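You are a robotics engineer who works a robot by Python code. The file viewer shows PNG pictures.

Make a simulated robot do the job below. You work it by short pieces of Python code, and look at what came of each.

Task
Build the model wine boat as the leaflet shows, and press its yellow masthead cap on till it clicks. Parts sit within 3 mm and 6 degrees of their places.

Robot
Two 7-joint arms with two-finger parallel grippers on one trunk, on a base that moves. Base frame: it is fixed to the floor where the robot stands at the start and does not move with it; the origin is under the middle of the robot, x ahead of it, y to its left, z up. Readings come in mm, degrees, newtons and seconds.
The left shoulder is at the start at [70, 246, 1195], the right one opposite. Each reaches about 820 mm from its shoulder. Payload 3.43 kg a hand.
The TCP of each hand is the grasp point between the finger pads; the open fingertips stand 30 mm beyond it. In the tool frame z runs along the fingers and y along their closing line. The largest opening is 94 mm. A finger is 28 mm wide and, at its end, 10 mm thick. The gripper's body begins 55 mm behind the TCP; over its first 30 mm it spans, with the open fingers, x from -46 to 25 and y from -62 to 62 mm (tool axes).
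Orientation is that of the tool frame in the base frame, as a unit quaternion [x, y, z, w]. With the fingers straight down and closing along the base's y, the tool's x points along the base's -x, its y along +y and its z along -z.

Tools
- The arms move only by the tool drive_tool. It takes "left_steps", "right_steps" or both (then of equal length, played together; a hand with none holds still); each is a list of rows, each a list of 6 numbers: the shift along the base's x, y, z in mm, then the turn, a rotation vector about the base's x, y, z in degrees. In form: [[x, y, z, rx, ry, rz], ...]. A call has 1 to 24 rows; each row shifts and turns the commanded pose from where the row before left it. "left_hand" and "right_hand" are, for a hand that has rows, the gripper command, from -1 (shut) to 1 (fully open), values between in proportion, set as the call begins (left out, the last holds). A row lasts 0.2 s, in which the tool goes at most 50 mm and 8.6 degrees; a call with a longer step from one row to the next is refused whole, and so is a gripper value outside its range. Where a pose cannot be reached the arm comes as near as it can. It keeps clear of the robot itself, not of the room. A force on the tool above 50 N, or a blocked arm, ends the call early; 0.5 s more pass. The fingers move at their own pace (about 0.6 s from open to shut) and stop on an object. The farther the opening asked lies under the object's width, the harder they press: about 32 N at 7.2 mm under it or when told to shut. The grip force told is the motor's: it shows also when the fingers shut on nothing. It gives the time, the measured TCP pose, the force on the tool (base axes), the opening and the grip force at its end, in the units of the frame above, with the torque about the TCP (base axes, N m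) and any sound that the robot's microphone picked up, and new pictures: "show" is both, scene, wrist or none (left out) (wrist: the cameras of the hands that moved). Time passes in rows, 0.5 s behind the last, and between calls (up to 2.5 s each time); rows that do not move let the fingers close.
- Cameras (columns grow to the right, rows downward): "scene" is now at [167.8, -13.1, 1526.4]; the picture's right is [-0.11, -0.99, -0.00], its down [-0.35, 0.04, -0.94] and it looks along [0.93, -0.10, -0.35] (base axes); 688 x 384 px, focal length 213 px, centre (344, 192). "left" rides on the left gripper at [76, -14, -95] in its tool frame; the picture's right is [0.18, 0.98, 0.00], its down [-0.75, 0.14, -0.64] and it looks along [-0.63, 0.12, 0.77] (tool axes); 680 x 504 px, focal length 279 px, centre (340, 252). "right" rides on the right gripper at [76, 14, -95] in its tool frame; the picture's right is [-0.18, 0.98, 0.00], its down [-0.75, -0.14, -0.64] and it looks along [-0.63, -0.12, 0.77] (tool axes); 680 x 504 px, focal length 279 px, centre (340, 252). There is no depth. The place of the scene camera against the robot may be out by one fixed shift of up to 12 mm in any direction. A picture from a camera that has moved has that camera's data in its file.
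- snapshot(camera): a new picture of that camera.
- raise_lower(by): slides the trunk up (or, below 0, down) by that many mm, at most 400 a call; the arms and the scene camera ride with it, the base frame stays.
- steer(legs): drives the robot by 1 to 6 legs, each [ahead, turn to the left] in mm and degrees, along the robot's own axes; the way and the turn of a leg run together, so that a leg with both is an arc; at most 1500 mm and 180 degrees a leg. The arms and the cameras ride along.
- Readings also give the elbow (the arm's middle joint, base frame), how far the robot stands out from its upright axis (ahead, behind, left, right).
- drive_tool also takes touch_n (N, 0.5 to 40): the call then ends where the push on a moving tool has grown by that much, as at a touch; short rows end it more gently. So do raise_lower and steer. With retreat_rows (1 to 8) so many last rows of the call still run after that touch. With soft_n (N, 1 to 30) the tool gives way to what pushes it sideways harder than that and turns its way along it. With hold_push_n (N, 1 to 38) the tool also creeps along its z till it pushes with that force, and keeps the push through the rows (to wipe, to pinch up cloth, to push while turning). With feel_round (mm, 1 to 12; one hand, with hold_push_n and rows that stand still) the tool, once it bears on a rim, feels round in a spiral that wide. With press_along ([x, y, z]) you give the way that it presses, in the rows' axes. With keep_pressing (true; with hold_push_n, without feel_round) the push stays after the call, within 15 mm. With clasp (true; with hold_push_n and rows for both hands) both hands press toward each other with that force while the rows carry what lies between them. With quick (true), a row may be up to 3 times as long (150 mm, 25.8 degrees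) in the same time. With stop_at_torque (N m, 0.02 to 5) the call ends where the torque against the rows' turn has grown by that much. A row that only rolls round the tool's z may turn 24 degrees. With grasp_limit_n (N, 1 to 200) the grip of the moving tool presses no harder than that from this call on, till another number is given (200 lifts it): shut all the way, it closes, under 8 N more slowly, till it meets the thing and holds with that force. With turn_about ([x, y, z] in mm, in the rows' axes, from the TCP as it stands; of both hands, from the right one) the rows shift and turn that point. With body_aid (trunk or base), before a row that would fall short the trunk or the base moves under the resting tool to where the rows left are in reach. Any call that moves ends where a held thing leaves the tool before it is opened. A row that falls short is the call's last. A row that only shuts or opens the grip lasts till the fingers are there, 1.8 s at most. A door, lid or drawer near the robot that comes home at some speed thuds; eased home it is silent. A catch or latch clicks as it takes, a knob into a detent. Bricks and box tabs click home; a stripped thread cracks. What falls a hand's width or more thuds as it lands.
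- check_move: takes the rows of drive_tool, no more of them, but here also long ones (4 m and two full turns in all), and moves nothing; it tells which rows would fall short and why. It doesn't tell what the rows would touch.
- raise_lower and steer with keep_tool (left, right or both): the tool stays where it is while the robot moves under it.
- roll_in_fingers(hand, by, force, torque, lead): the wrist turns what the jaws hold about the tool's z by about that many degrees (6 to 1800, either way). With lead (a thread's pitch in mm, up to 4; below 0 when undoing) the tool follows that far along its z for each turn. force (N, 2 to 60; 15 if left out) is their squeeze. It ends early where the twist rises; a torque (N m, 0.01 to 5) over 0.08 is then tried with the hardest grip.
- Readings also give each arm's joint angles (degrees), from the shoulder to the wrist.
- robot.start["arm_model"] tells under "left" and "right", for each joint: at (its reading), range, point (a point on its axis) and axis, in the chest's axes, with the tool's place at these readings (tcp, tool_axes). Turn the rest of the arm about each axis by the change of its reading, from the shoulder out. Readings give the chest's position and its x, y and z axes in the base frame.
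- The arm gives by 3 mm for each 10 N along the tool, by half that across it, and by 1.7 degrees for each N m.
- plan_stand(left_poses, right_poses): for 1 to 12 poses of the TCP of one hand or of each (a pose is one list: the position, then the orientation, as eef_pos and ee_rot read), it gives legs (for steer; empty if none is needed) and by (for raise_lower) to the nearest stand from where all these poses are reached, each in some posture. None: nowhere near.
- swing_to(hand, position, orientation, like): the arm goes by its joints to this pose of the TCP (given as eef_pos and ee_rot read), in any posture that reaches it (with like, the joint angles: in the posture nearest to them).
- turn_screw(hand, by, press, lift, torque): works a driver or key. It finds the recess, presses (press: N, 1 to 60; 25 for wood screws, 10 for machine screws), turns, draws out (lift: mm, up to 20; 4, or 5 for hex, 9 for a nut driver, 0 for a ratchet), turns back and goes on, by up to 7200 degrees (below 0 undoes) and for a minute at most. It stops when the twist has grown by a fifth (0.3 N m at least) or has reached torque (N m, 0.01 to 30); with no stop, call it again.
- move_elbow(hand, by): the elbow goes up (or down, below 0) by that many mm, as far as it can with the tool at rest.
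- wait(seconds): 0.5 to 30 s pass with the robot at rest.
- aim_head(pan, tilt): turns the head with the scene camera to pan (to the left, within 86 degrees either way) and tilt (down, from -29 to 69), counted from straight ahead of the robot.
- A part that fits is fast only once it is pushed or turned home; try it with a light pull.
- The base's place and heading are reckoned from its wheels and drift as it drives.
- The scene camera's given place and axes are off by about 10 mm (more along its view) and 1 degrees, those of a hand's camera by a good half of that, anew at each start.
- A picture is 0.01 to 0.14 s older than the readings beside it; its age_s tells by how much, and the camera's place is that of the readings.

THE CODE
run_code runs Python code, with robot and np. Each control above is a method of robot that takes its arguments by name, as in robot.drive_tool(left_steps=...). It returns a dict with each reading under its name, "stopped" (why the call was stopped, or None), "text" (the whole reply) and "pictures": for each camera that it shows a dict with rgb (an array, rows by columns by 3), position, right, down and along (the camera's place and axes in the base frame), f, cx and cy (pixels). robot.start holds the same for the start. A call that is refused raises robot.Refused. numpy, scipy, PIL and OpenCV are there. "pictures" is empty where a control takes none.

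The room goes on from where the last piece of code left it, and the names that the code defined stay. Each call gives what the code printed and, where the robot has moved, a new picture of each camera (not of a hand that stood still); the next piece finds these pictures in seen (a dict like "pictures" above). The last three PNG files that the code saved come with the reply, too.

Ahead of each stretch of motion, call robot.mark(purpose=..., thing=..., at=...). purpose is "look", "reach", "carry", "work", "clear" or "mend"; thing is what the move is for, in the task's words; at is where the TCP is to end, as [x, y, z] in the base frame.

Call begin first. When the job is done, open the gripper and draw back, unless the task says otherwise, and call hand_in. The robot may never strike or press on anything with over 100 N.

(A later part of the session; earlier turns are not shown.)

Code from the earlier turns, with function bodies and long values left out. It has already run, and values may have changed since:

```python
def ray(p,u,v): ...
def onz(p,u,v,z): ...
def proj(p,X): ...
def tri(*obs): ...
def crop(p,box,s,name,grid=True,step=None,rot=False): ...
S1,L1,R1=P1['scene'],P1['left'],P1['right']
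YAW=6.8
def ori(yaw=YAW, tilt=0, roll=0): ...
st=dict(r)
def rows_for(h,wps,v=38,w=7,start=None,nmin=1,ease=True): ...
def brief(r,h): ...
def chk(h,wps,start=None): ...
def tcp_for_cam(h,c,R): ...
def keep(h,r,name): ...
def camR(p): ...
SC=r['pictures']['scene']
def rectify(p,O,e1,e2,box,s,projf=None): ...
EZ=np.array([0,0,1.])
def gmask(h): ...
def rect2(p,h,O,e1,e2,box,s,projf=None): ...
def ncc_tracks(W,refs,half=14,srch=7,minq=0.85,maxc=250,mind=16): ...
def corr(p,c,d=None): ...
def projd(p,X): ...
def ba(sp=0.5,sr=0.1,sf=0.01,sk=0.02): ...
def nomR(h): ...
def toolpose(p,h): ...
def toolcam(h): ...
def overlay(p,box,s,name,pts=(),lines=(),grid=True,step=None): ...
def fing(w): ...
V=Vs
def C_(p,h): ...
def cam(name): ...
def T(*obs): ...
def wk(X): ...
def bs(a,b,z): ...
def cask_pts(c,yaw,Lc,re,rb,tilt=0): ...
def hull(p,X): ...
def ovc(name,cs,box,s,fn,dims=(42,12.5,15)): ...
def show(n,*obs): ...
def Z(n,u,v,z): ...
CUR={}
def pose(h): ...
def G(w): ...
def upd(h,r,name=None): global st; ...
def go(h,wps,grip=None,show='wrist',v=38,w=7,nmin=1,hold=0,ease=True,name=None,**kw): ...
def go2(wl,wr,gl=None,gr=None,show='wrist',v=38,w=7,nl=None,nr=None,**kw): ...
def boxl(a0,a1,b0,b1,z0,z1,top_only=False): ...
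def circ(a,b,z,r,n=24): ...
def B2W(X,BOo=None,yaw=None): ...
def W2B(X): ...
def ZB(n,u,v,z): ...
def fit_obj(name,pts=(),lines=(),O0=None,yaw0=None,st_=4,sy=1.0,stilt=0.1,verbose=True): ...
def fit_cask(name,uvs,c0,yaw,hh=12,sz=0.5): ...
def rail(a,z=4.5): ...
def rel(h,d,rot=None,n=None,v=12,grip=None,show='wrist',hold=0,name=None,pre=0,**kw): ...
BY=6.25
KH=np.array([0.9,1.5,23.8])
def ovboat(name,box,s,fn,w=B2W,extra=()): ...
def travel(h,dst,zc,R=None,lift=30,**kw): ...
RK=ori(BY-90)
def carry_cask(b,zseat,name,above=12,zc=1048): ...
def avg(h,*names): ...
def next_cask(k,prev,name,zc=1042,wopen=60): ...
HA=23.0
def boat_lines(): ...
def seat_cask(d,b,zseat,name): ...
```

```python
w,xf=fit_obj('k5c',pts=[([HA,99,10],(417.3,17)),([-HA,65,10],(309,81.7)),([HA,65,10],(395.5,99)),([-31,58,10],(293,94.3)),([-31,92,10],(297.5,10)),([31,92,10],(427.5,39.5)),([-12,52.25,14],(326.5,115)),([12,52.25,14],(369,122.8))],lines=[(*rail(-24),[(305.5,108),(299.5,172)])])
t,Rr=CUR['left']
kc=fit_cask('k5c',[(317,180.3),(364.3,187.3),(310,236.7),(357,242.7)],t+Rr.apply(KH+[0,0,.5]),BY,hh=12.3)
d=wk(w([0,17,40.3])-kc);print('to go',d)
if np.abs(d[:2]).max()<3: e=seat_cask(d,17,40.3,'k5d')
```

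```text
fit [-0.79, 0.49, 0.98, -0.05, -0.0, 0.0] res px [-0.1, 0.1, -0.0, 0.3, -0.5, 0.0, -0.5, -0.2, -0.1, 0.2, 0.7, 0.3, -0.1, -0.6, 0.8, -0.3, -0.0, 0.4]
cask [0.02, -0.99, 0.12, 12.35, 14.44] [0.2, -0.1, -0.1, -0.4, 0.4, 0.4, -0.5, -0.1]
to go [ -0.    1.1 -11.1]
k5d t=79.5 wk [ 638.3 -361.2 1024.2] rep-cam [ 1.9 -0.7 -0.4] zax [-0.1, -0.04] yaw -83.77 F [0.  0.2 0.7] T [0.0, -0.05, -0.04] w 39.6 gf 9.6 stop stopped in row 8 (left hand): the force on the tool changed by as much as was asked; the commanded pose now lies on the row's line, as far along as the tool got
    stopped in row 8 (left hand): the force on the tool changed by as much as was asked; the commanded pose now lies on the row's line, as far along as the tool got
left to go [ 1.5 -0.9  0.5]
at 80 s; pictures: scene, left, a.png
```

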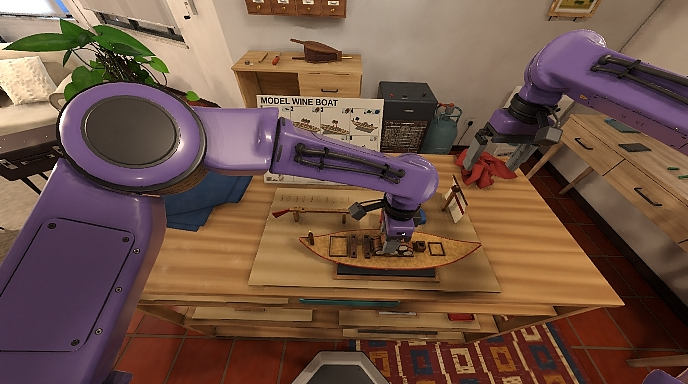

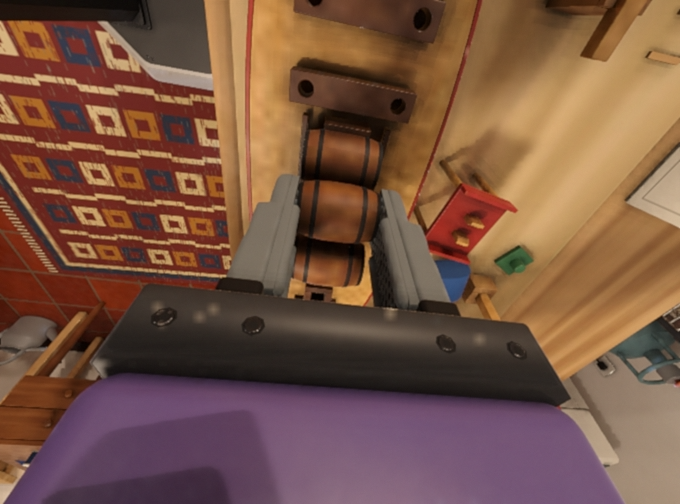

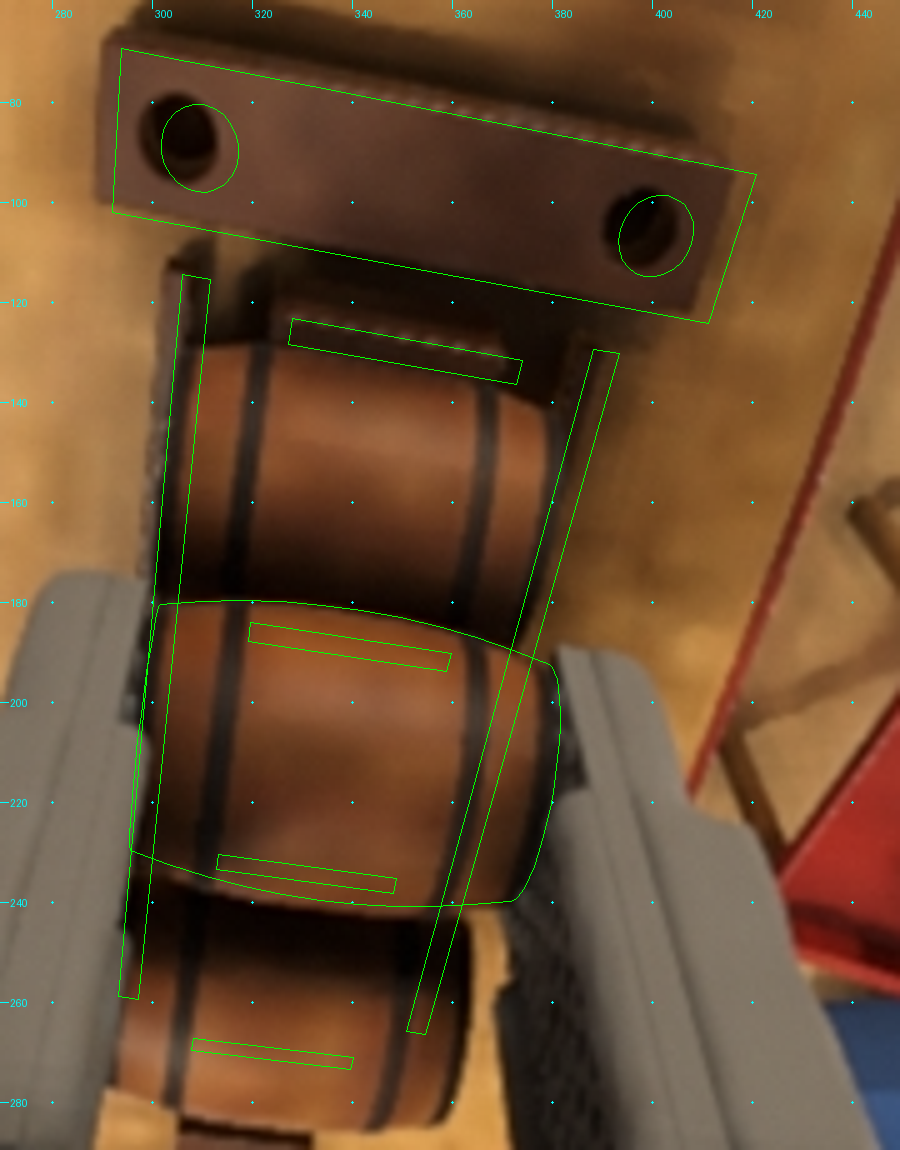

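```python
crop(V['k1c'][0],(425,75,600,290),7,'a.png')
crop(V['R2'][0],(300,0,620,240),5,'b.png')
crop(L1,(0,55,215,215),7,'c.png')
```

```text
at 80 s; pictures: a.png, b.png, c.png
```

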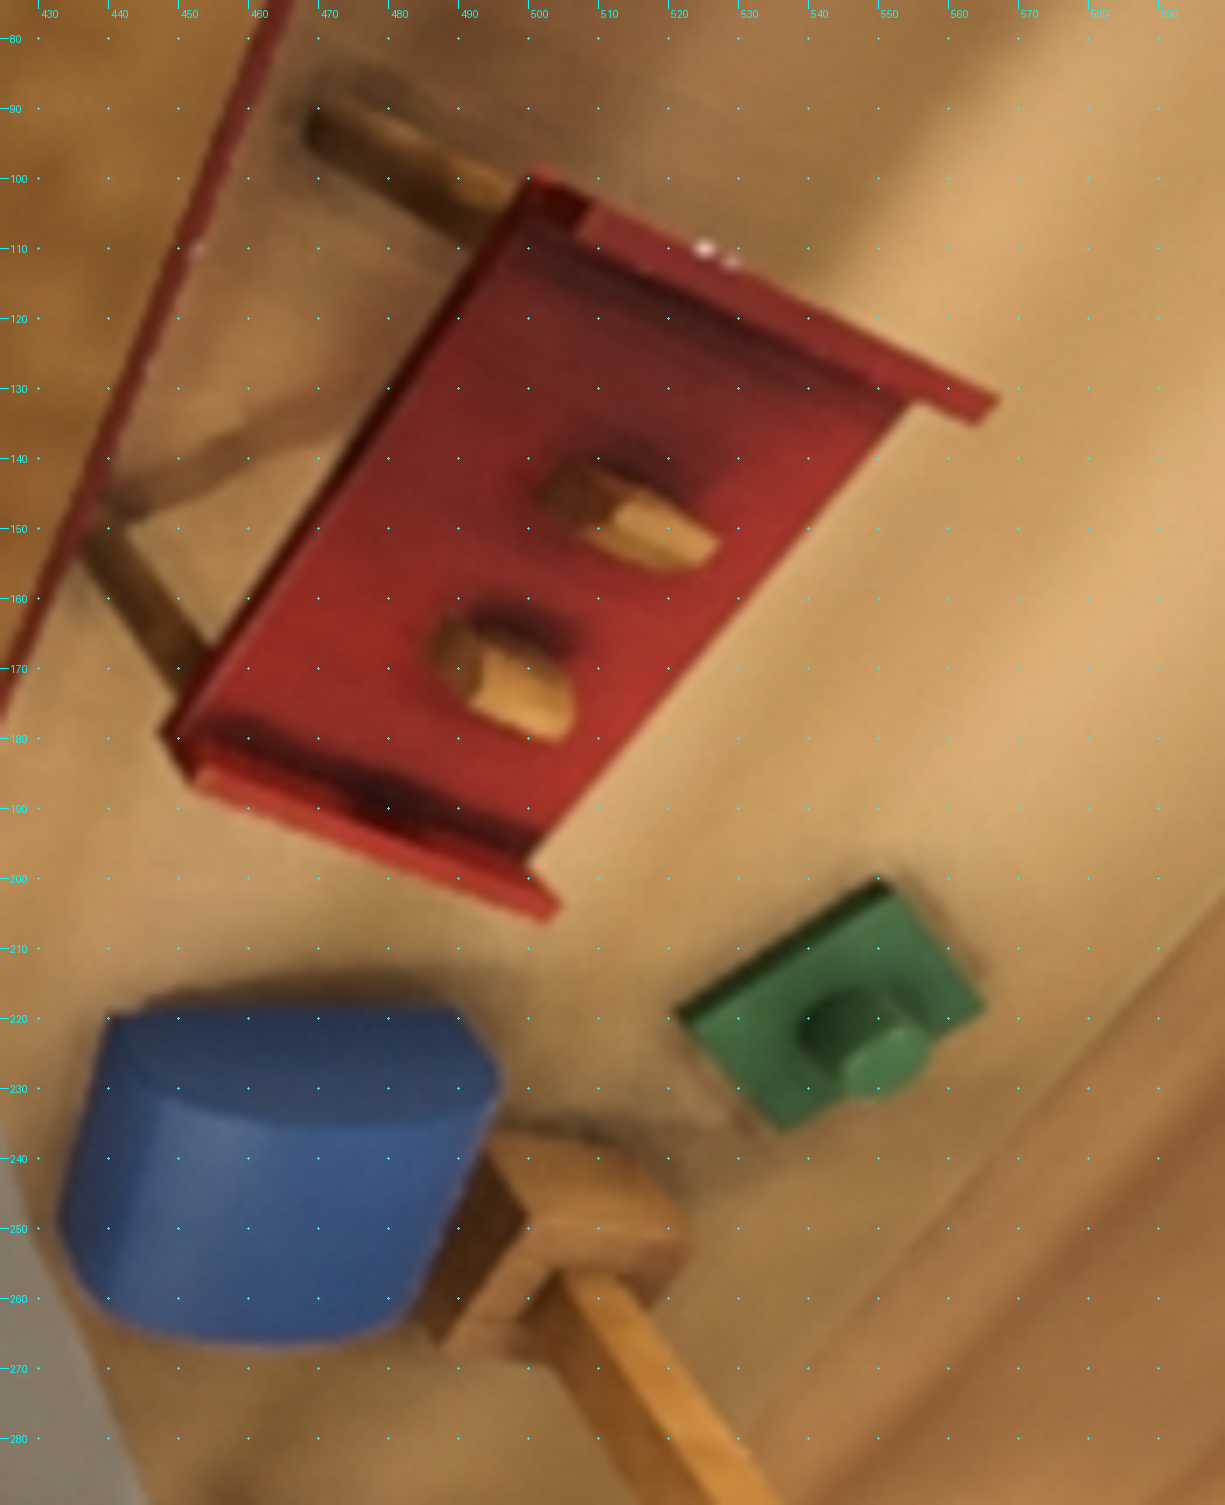

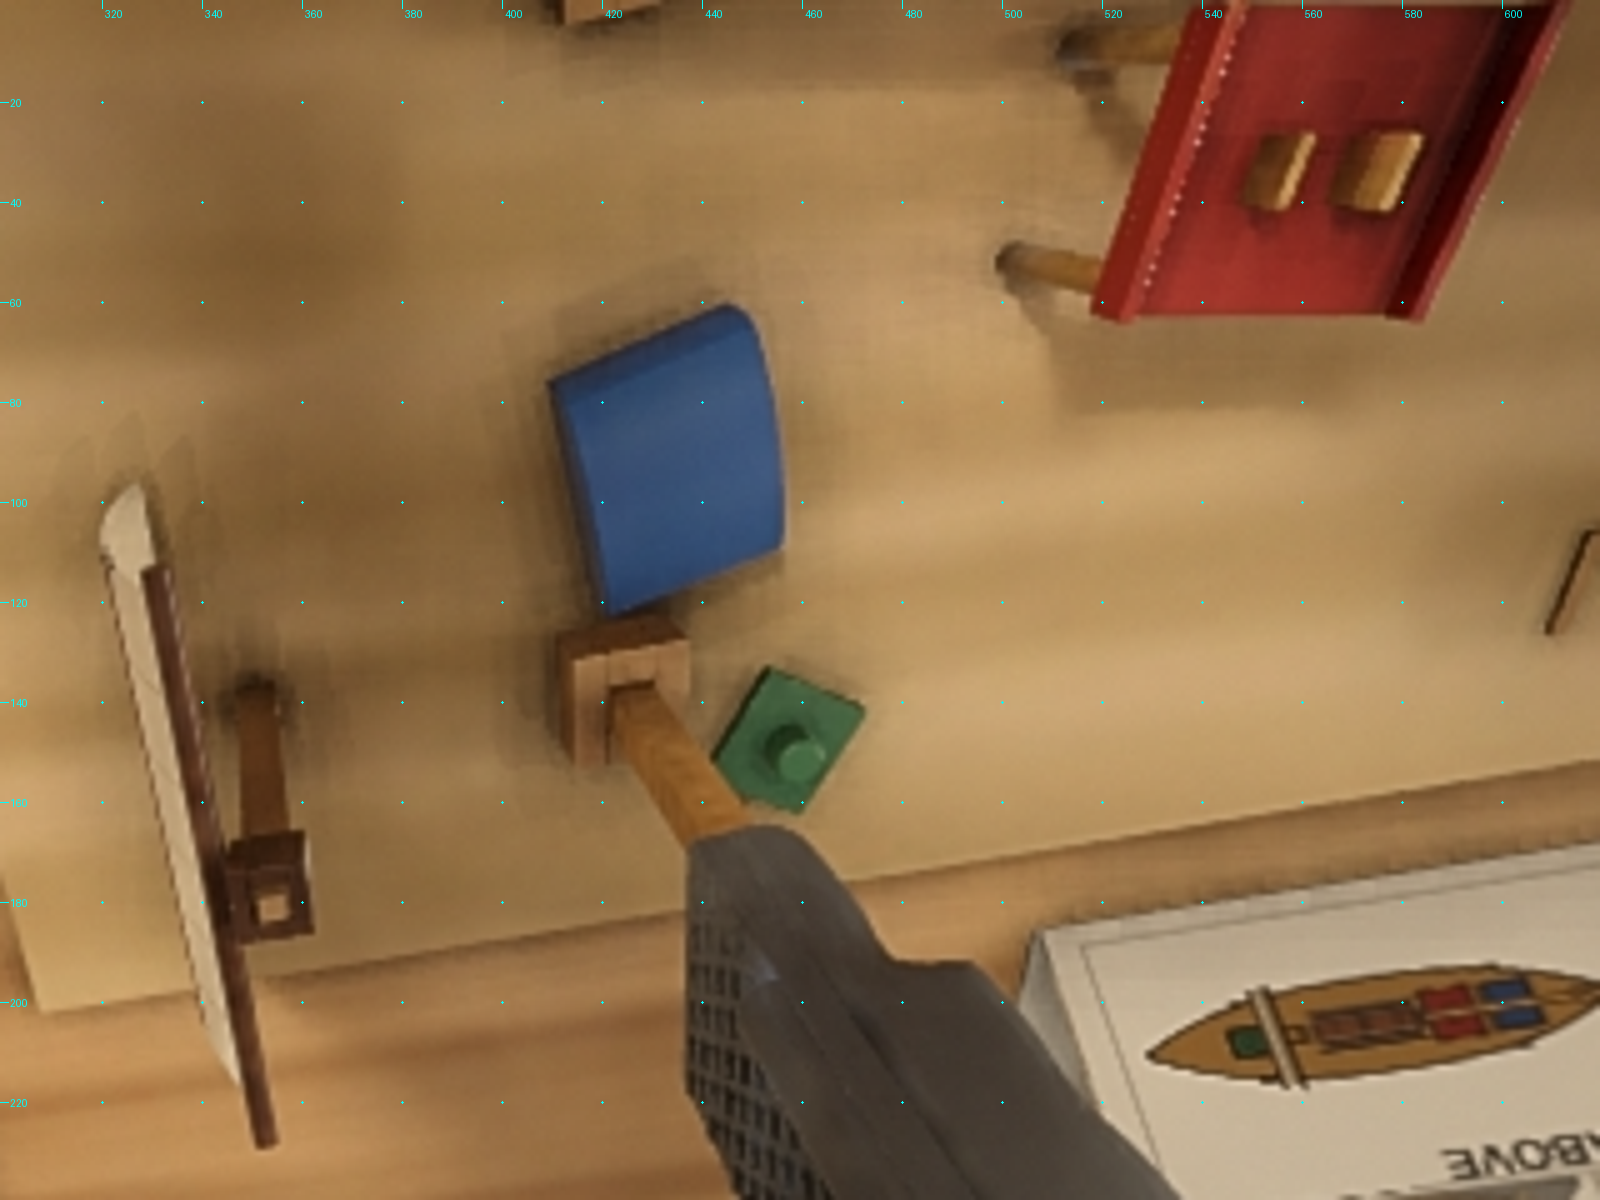

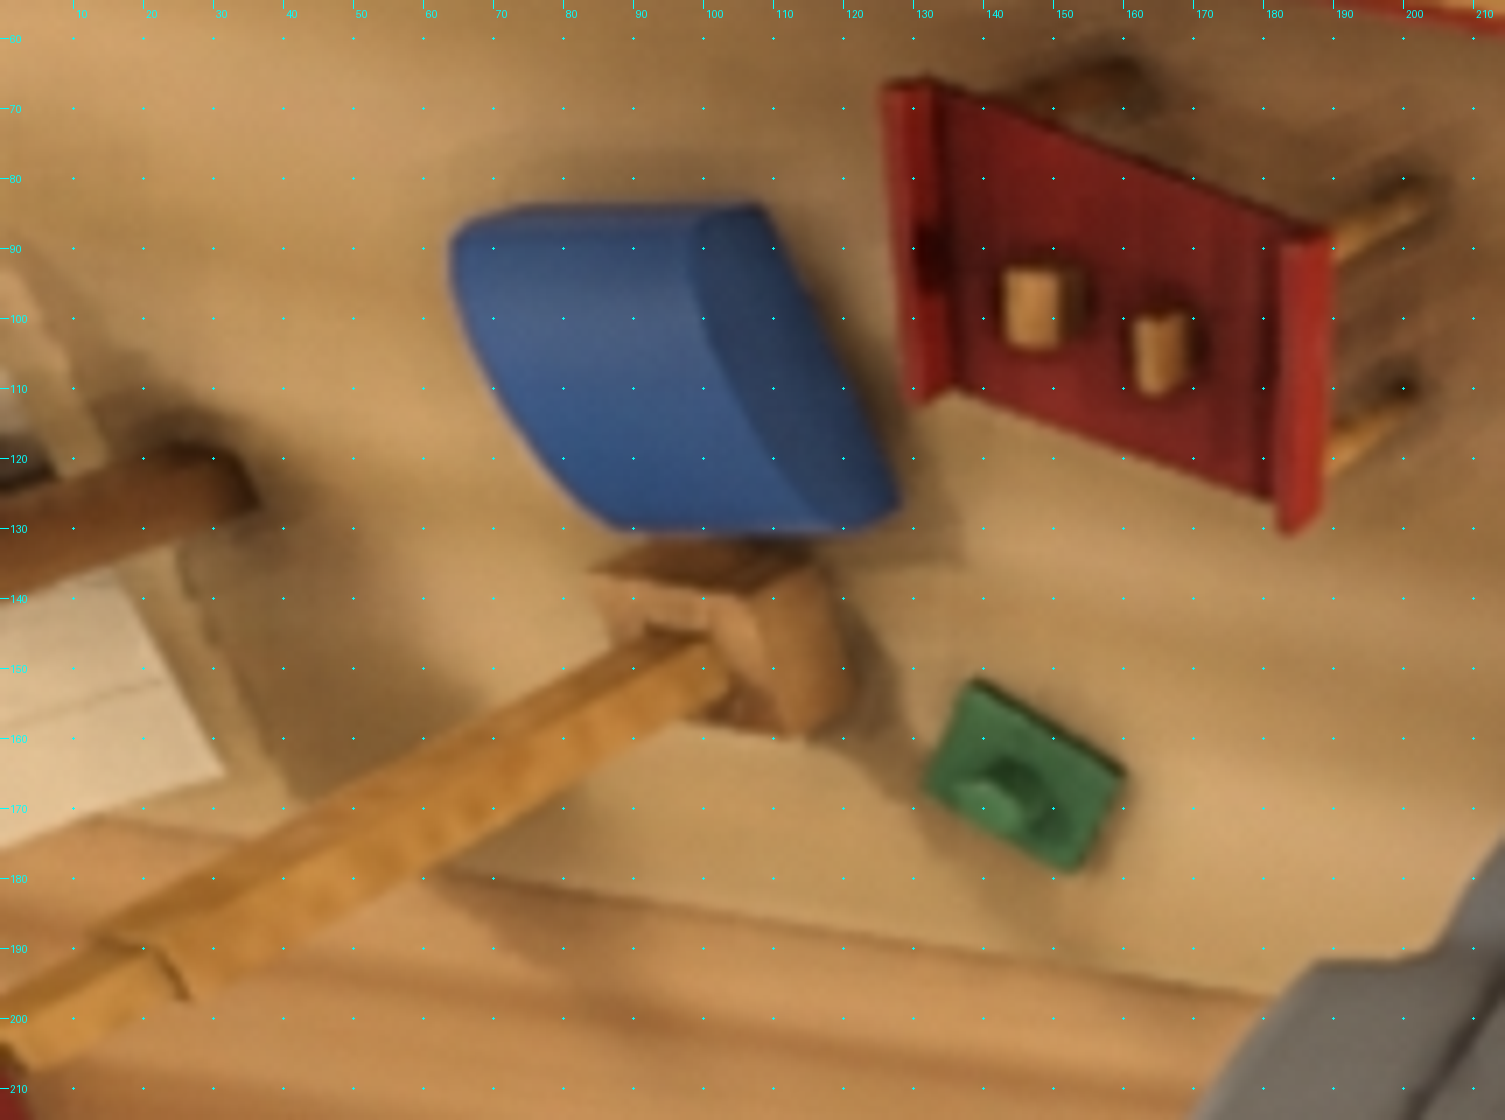

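```python
show('hatch c1',('k1c',552,202),('R2',472.5,142),('L1',160,165.7))
show('hatch c2',('k1c',523,221.5),('R2',454,133.5),('L1',138,152.5))
show('hatch c3',('k1c',536.5,236.5),('R2',442.5,153),('L1',131,167))
show('hatch c4',('k1c',565.5,218.5),('R2',459.5,162),('L1',152.5,179.5))
show('knob top',('k1c',551,226.5),('R2',459.7,152.5),('L1',140.7,169.7))
show('cabin base near-left',('k1c',440,219.5),('L1',109,84))
show('cabin base far-left',('k1c',489,218.5),('L1',128.3,127))
print('cabin base right side',Z('R2',409,76,891),Z('R2',421,122.3,891))
print('cabin R1',Z('R1',369,221.5,891),Z('R1',392,214.5,891))
show('mast holder top near-right',('R2',414,131),('L1',83.5,136))
show('mast holder top near-left',('R2',437.5,127.3),('L1',106,139.5),('k1c',500,248))
show('mast tip',('k1c',615,418),('k1d',642,464),('k4c',588,419))
show('bridge top c near-left',('k1c',509.5,103),('L1',189,87.5))
show('bridge rail far-left',('k1c',567,131.7),('R2',584.3,63.7),('L1',184.5,131))
show('bridge rail far-right',('k1c',502.3,206.3),('R2',523,64),('L1',129,113))
show('bridge rail near-right',('k1c',452.3,187),('L1',125.5,66.5))
show('foot near-left',('k1c',470.5,92.5),('L1',201,83))
show('foot near-right',('k1c',438.5,152),('R2',514.5,9.5))
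print('foot far right',Z('R2',502,51.5,891),'far-left',Z('L1',199.5,111.5,891))
crop(V['k1d'][0],(560,340,680,480),8,'a.png')
crop(R1,(295,220,425,320),10,'b.png')
crop(V['SC'][0] if 'SC' in V else SC,(375,160,480,235),12,'c.png')
```

```text
hatch c1 [ 848.8 -439.   896. ] [1.6, 0.7, 1.3]
hatch c2 [ 832.9 -463.4  897.5] [1.8, 0.8, 1.2]
hatch c3 [ 854.9 -477.1  900.2] [2.1, 1.3, 0.8]
hatch c4 [ 872.3 -453.6  897.6] [2.1, 1.0, 1.4]
knob top [ 853.  -458.7  909.1] [1.9, 0.8, 1.9]
cabin base near-left [ 748.  -469.5  904.2] [0.3, 0.3]
cabin base far-left [ 795.8 -462.4  902.7] [0.3, 0.3]
cabin base right side [ 760.4 -516.1  891. ] [ 813.2 -503.2  891. ]
cabin R1 [ 760.5 -515.1  891. ] [ 754.  -476.4  891. ]
mast holder top near-right [ 814.  -516.2  912.4] [0.6, 0.6]
mast holder top near-left [ 814.9 -488.4  913.3] [0.7, 2.0, 1.8]
mast tip [ 819.9 -492.3 1066.3] [1.0, 0.4, 0.8]
bridge top c near-left [ 723.4 -355.9  960.7] [2.8, 2.8]
bridge rail far-left [ 770.4 -368.5  954.1] [2.1, 1.0, 1.6]
bridge rail far-right [ 760.3 -423.6  953.9] [1.9, 1.0, 1.1]
bridge rail near-right [ 712.2 -407.3  967.1] [0.5, 0.5]
foot near-left [ 728.6 -363.7  902. ] [0.3, 0.3]
foot near-right [ 724.3 -411.3  893.9] [1.4, 1.4]
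foot far right [ 756.9 -416.9  891. ] far-left [ 764.8 -374.6  891. ]
at 80 s; pictures: a.png, b.png, c.png
```

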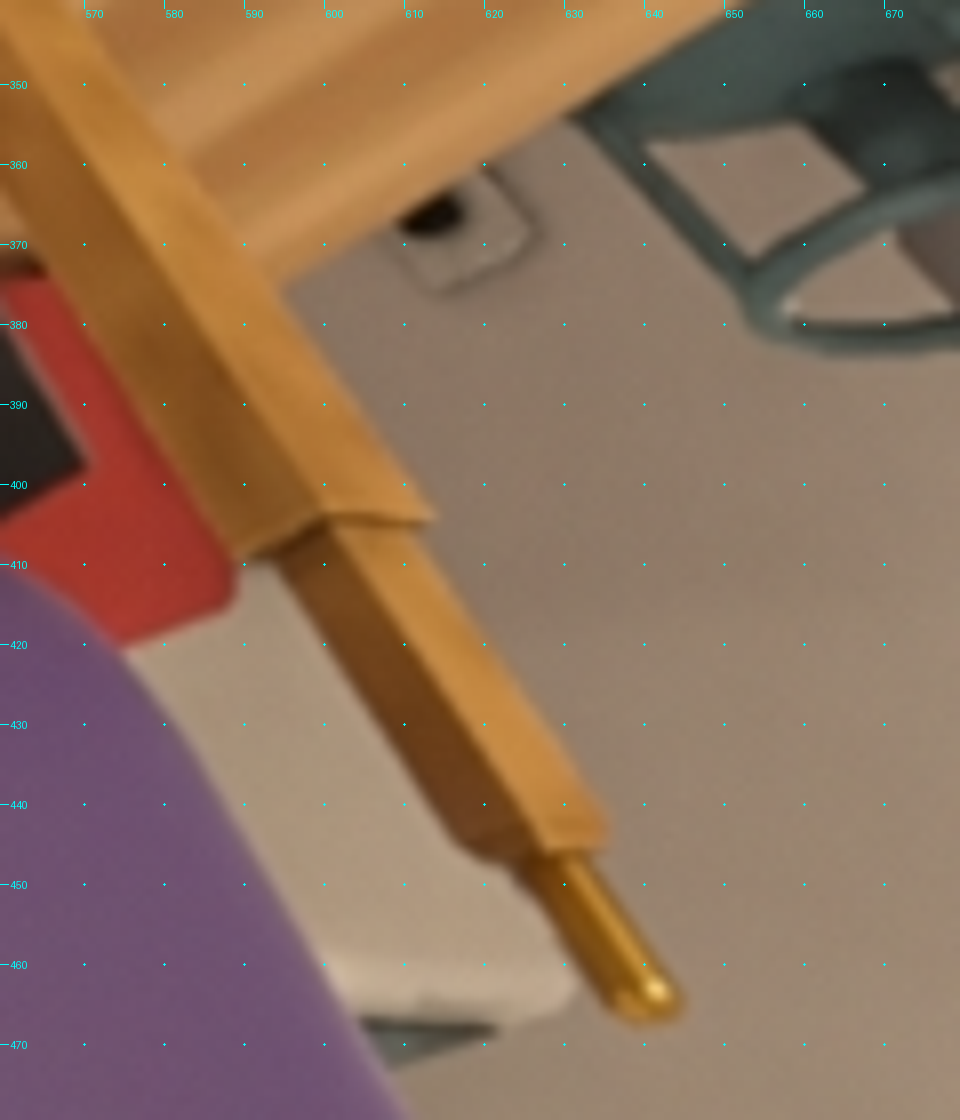

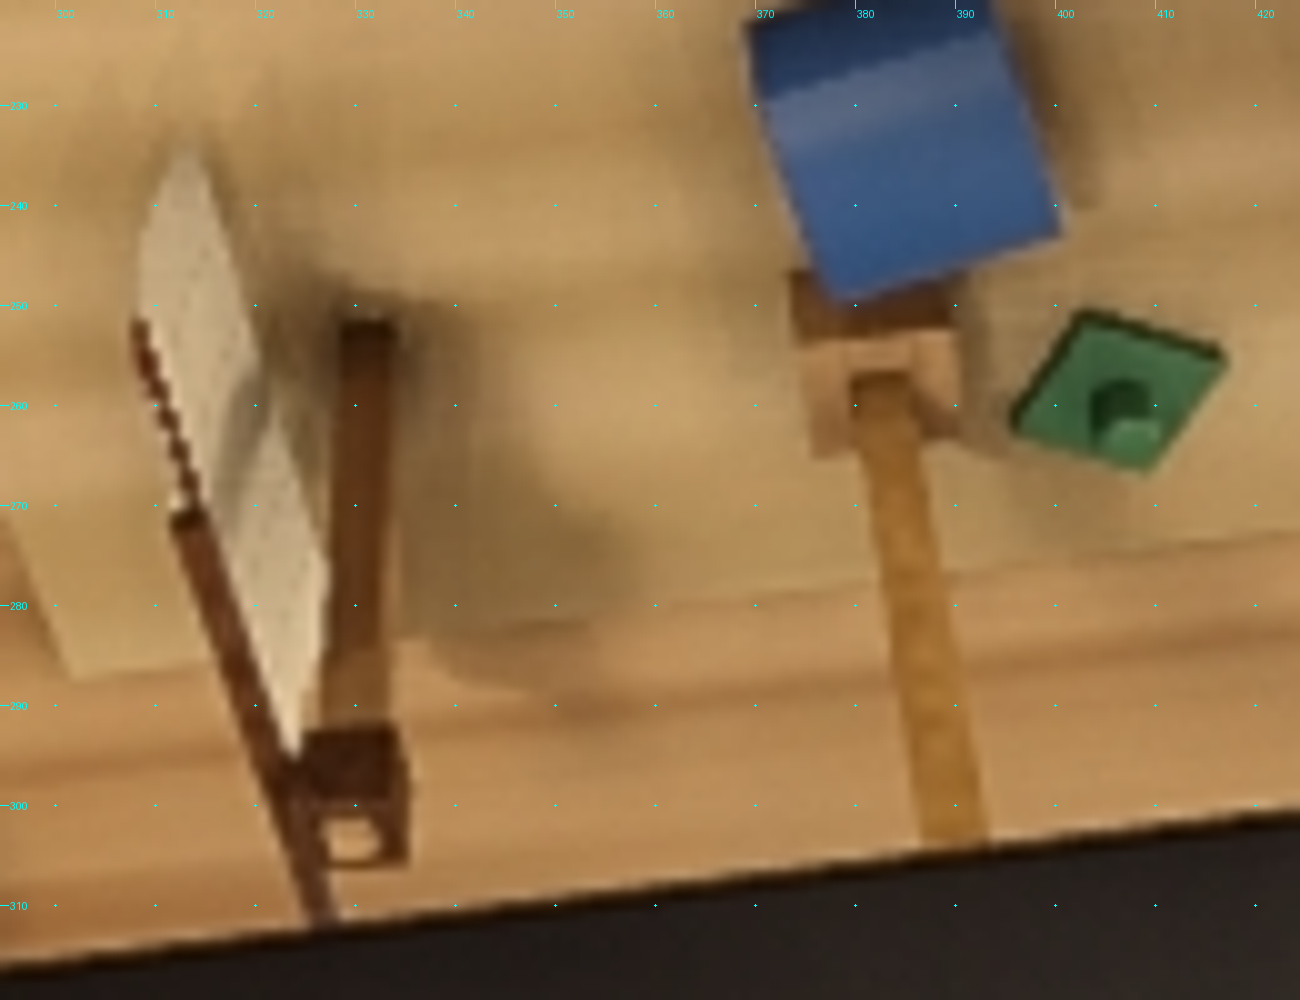

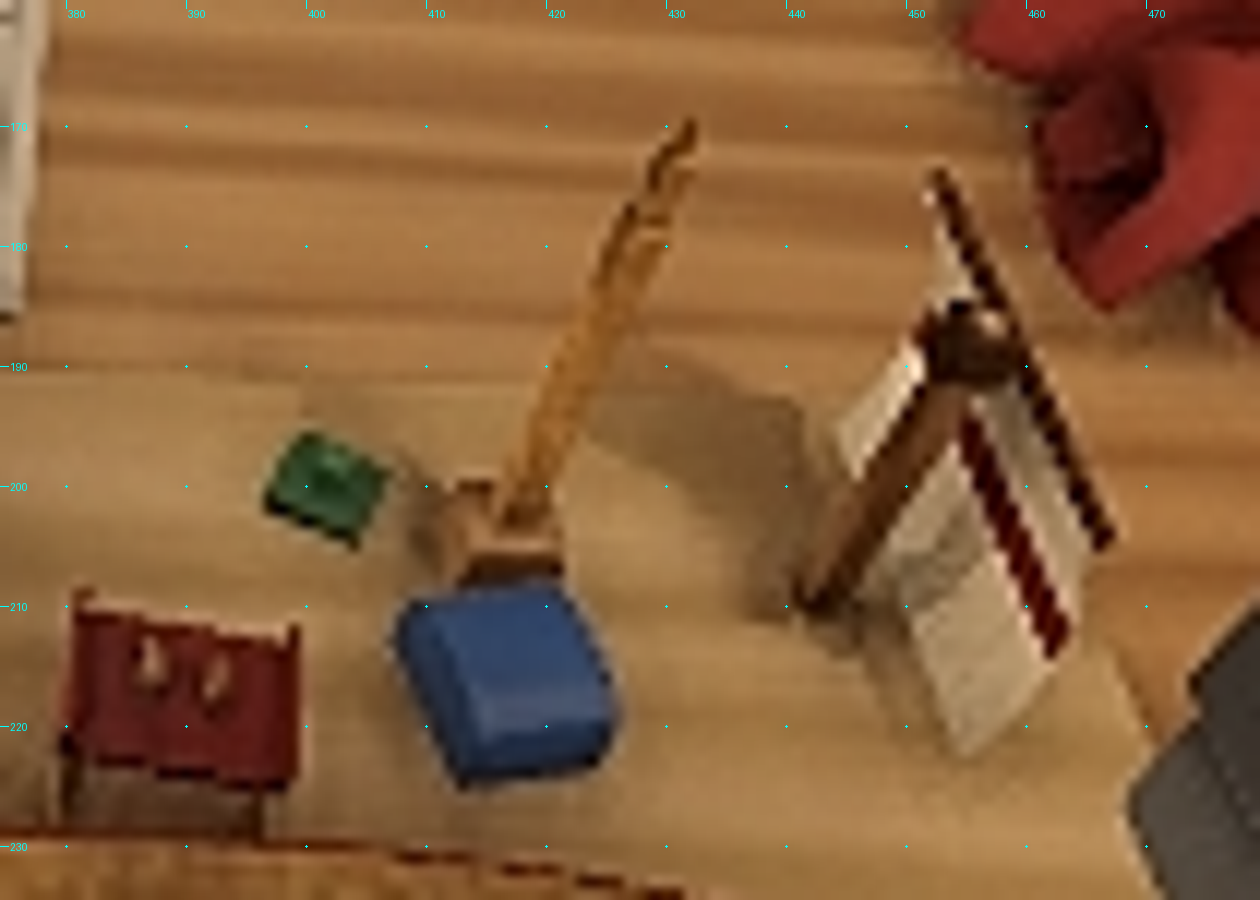

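```python
print([l for l in st['text'].split('\n') if l.startswith('right')])
def ow(yaw,tilt=0): return ori(YAW+yaw,tilt)
def tcp_from_tip(tip,R): return bs(*tip)-R.apply([0,0,30])
for yw in (-100,-85):
    Rh=ow(yw,15);t=tcp_from_tip([852.3,-458.3,899],Rh)
    print(yw,robot.check_move(right_steps=rows_for('right',[(t+bs(0,30,230),Rh),(t,Rh)]))['text'])
# outline of the left hand in the scene picture
sp=seen['scene'];t,Rr=CUR['left']
ls=[proj(sp,t+Rr.apply(l)) for l in boxl(-46,25,-62,62,-85,-55)+[circ(0,0,-135,44),circ(0,0,-160,44)]+boxl(60,92,-30,2,-110,-80)+fing(40)]
overlay(sp,(330,140,460,270),9,'a.png',lines=ls,grid=False)
crop(sp,(330,140,460,270),9,'b.png',grid=False)
crop(sp,(450,20,600,190),7,'c.png',grid=False)
```

```text
['right_eef_pos: [829.8, -499.0, 1164.0]', 'right_ee_rot: [-0.06, 0.998, 0.0, 0.0]', 'right_wrist_force: [0.9, 0.2, -0.1]', 'right_wrist_torque: [0.02, -0.02, 0.02]', 'right_gripper_width: 93.8', 'right_finger_force: 0.0', 'right_joint angles: [133.9, 54.9, 54.6, 87.1, -27.9, -114.4, 63.2]', 'right_elbow: [539.9, -677.2, 1312.9]']
-100 every row is in reach
-85 every row is in reach
at 80 s; pictures: scene, a.png, b.png, c.png
```

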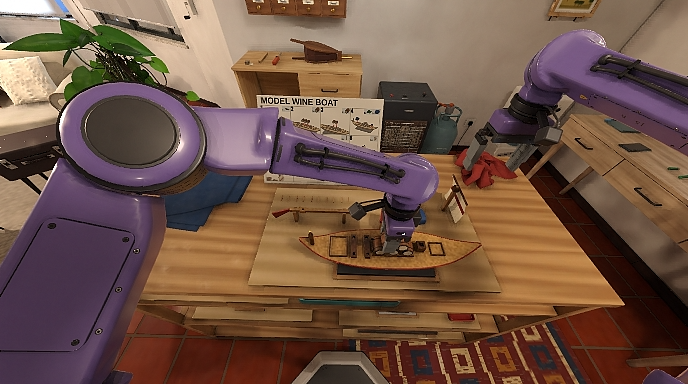

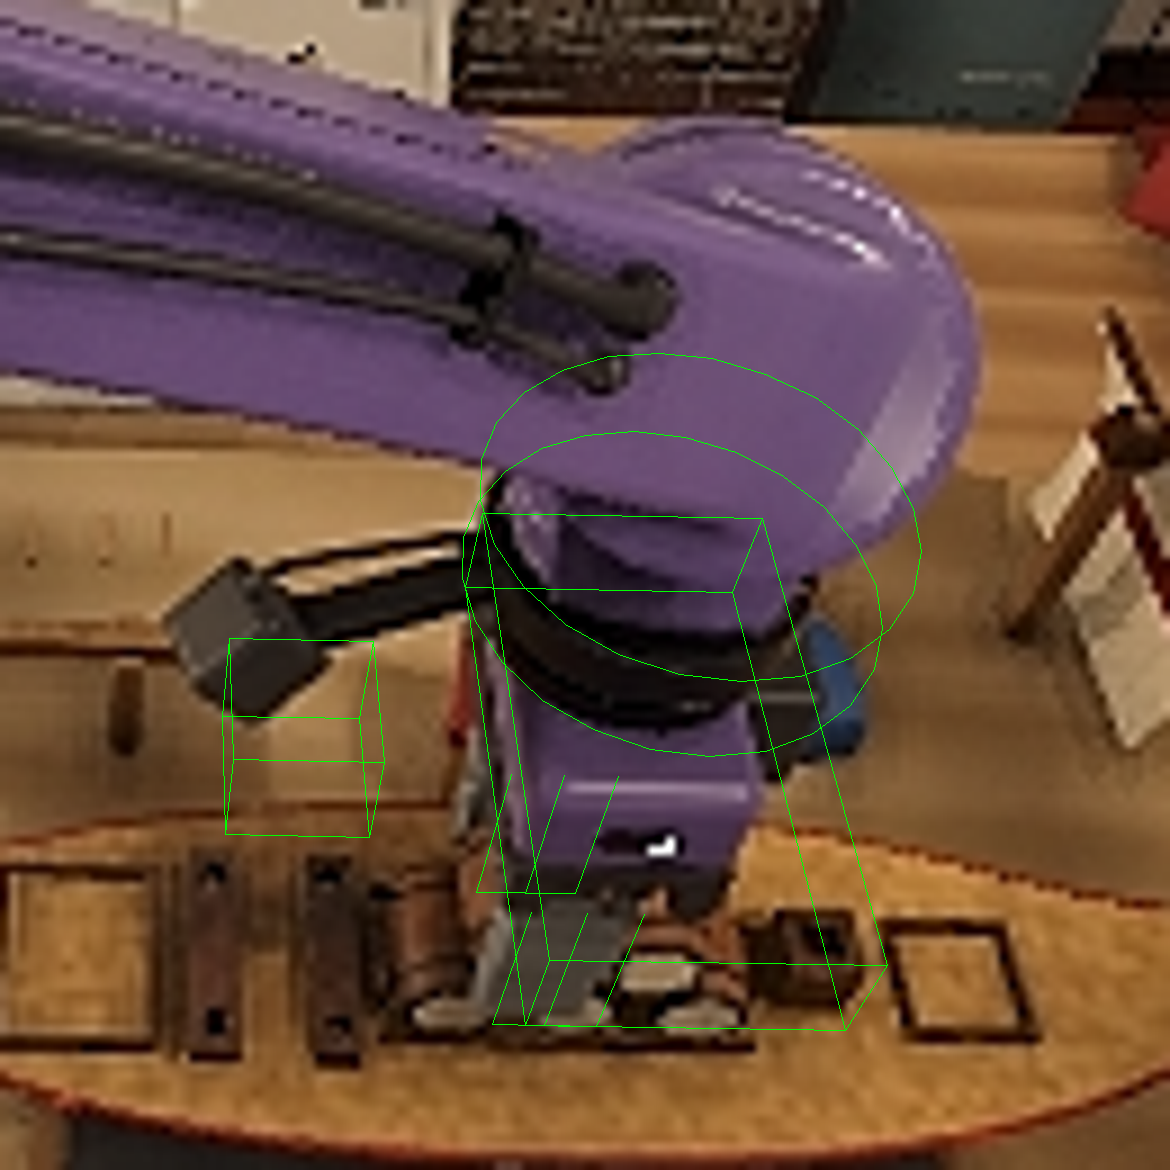

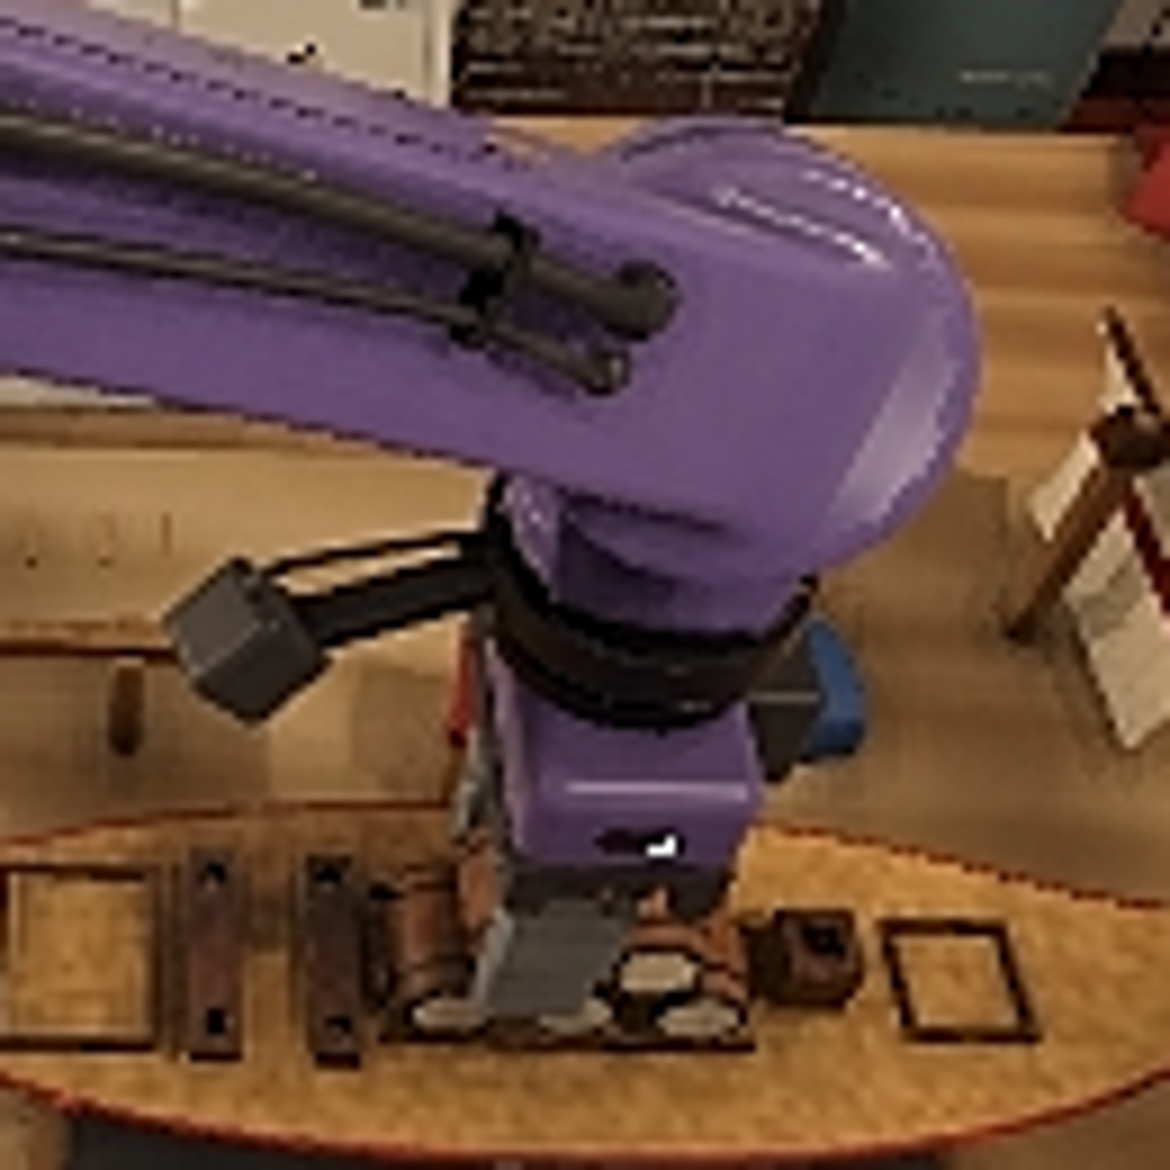

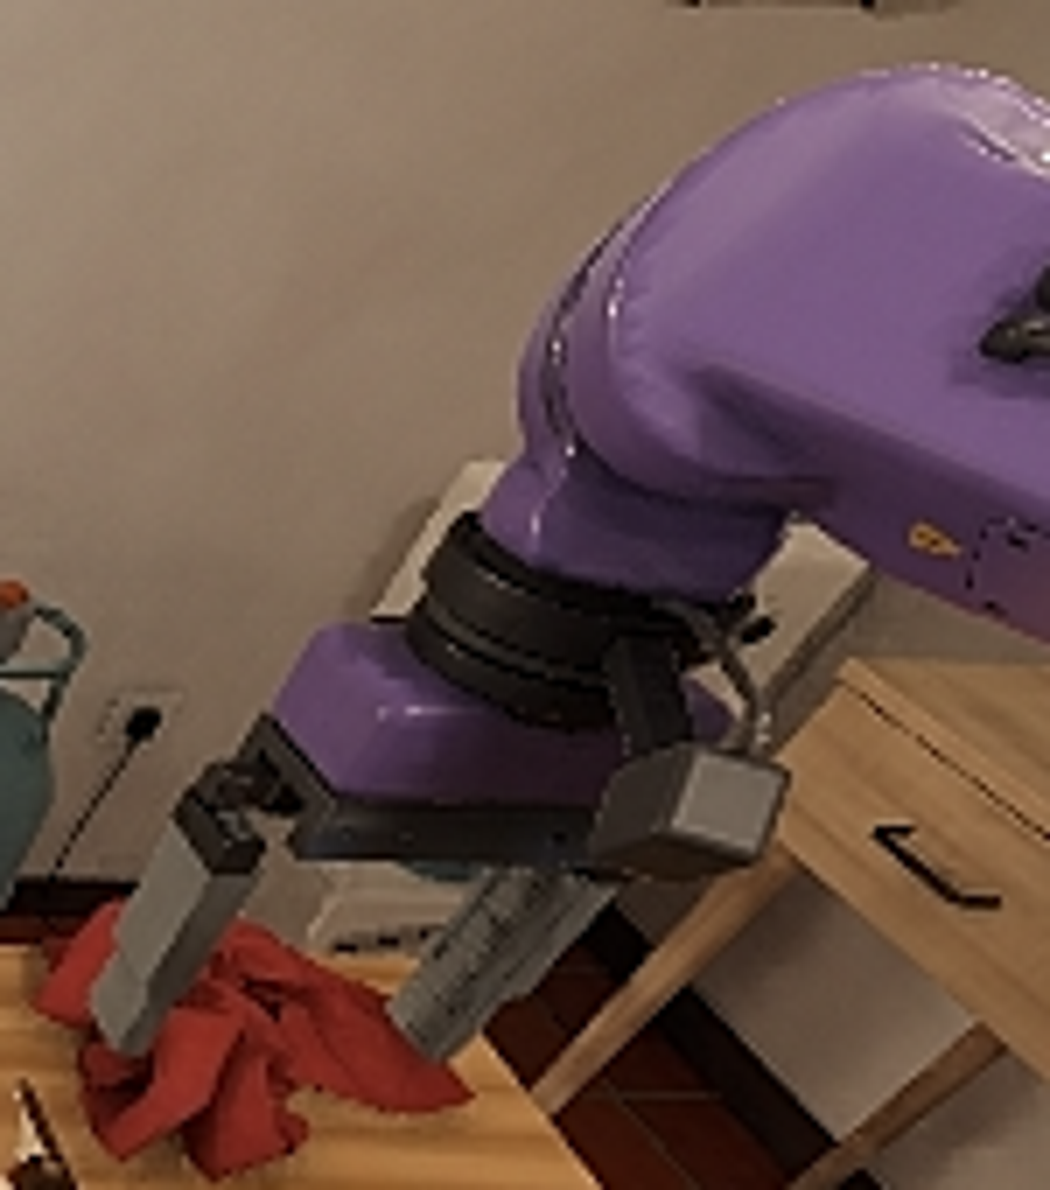

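```python
robot.mark(purpose="clear",thing="fifth cask",at=list(CUR['left'][0]+40*EZ))
r=go('left',[],grip=G(58),hold=1,name='k5o');avg('left','k5d','k5o')
s=wk(CUR['left'][0])
wl=[(bs(s[0],s[1],s[2]+40),RK),(bs(655,-290,1115),RK),(bs(700,-40,1125),ow(-60))]
Rh=ow(-100,15);tH=tcp_from_tip([852.3,-458.3,899],Rh);ax=Rh.apply([0,0,1])
wr=[(bs(840,-470,1170),ow(-60,8)),(tH-ax*200,Rh),(tH-ax*85,Rh)]
print(robot.check_move(left_steps=rows_for('left',wl,nmin=20),right_steps=rows_for('right',wr,nmin=20))['text'])
print(wk(tH-ax*200),wk(tH-ax*85),len(rows_for('right',wr)))
robot.mark(purpose="reach",thing="green hatch",at=list(tH))
r=go2(wl,wr,gl=G(80),gr=G(32),show='both',nl='Lp',nr='h1')
print([l for l in st['text'].split('\n') if l.startswith(('right_j','right_elb','right j'))],wk(st['right_elbow']))
crop(V['h1'][0],(230,60,450,280),6,'a.png')
```

```text
k5o t=80.1 wk [ 639.4 -361.4 1024.7] rep-cam [ 1.2 -0.4 -1.3] zax [-0.16, 0.32] yaw -83.87 F [0.4 0.3 0.5] T [-0.04, -0.01, 0.02] w 57.7 gf 0.0 stop None
avg [ 639.7 -361.  1024. ]
every row is in reach
[ 862.6 -399.7 1121.2] [ 857.5 -429.  1010.1] 19
Lp t=85.2 wk [ 700.9  -39.3 1125.1] rep-cam [ 1.2 -1.8 -0.6] zax [0.01, -0.34] yaw -53.27 F [-0.1  0.3 -0.4] T [0.02, -0.03, 0.03] w 79.7 gf 0.1 stop None
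h1 t=85.2 wk [ 854.1 -429.  1006.5] rep-cam [-0.3 -1.2  2.4] zax [-2.64, -14.62] yaw -93.22 F [ 0.4 -0.9  0.4] T [0.0, 0.02, -0.03] w 31.8 gf 0.1 stop None
['right_joint angles: [118.6, 5.1, 29.6, 62.0, -17.9, -87.0, 155.3]', 'right_elbow: [632.0, -451.4, 1310.1]', "right joints allow a turn about the tool's z of: [40.0, -360.0]"] [ 574.1 -523.1 1310.1]
at 85 s; pictures: scene, right, left, a.png
```

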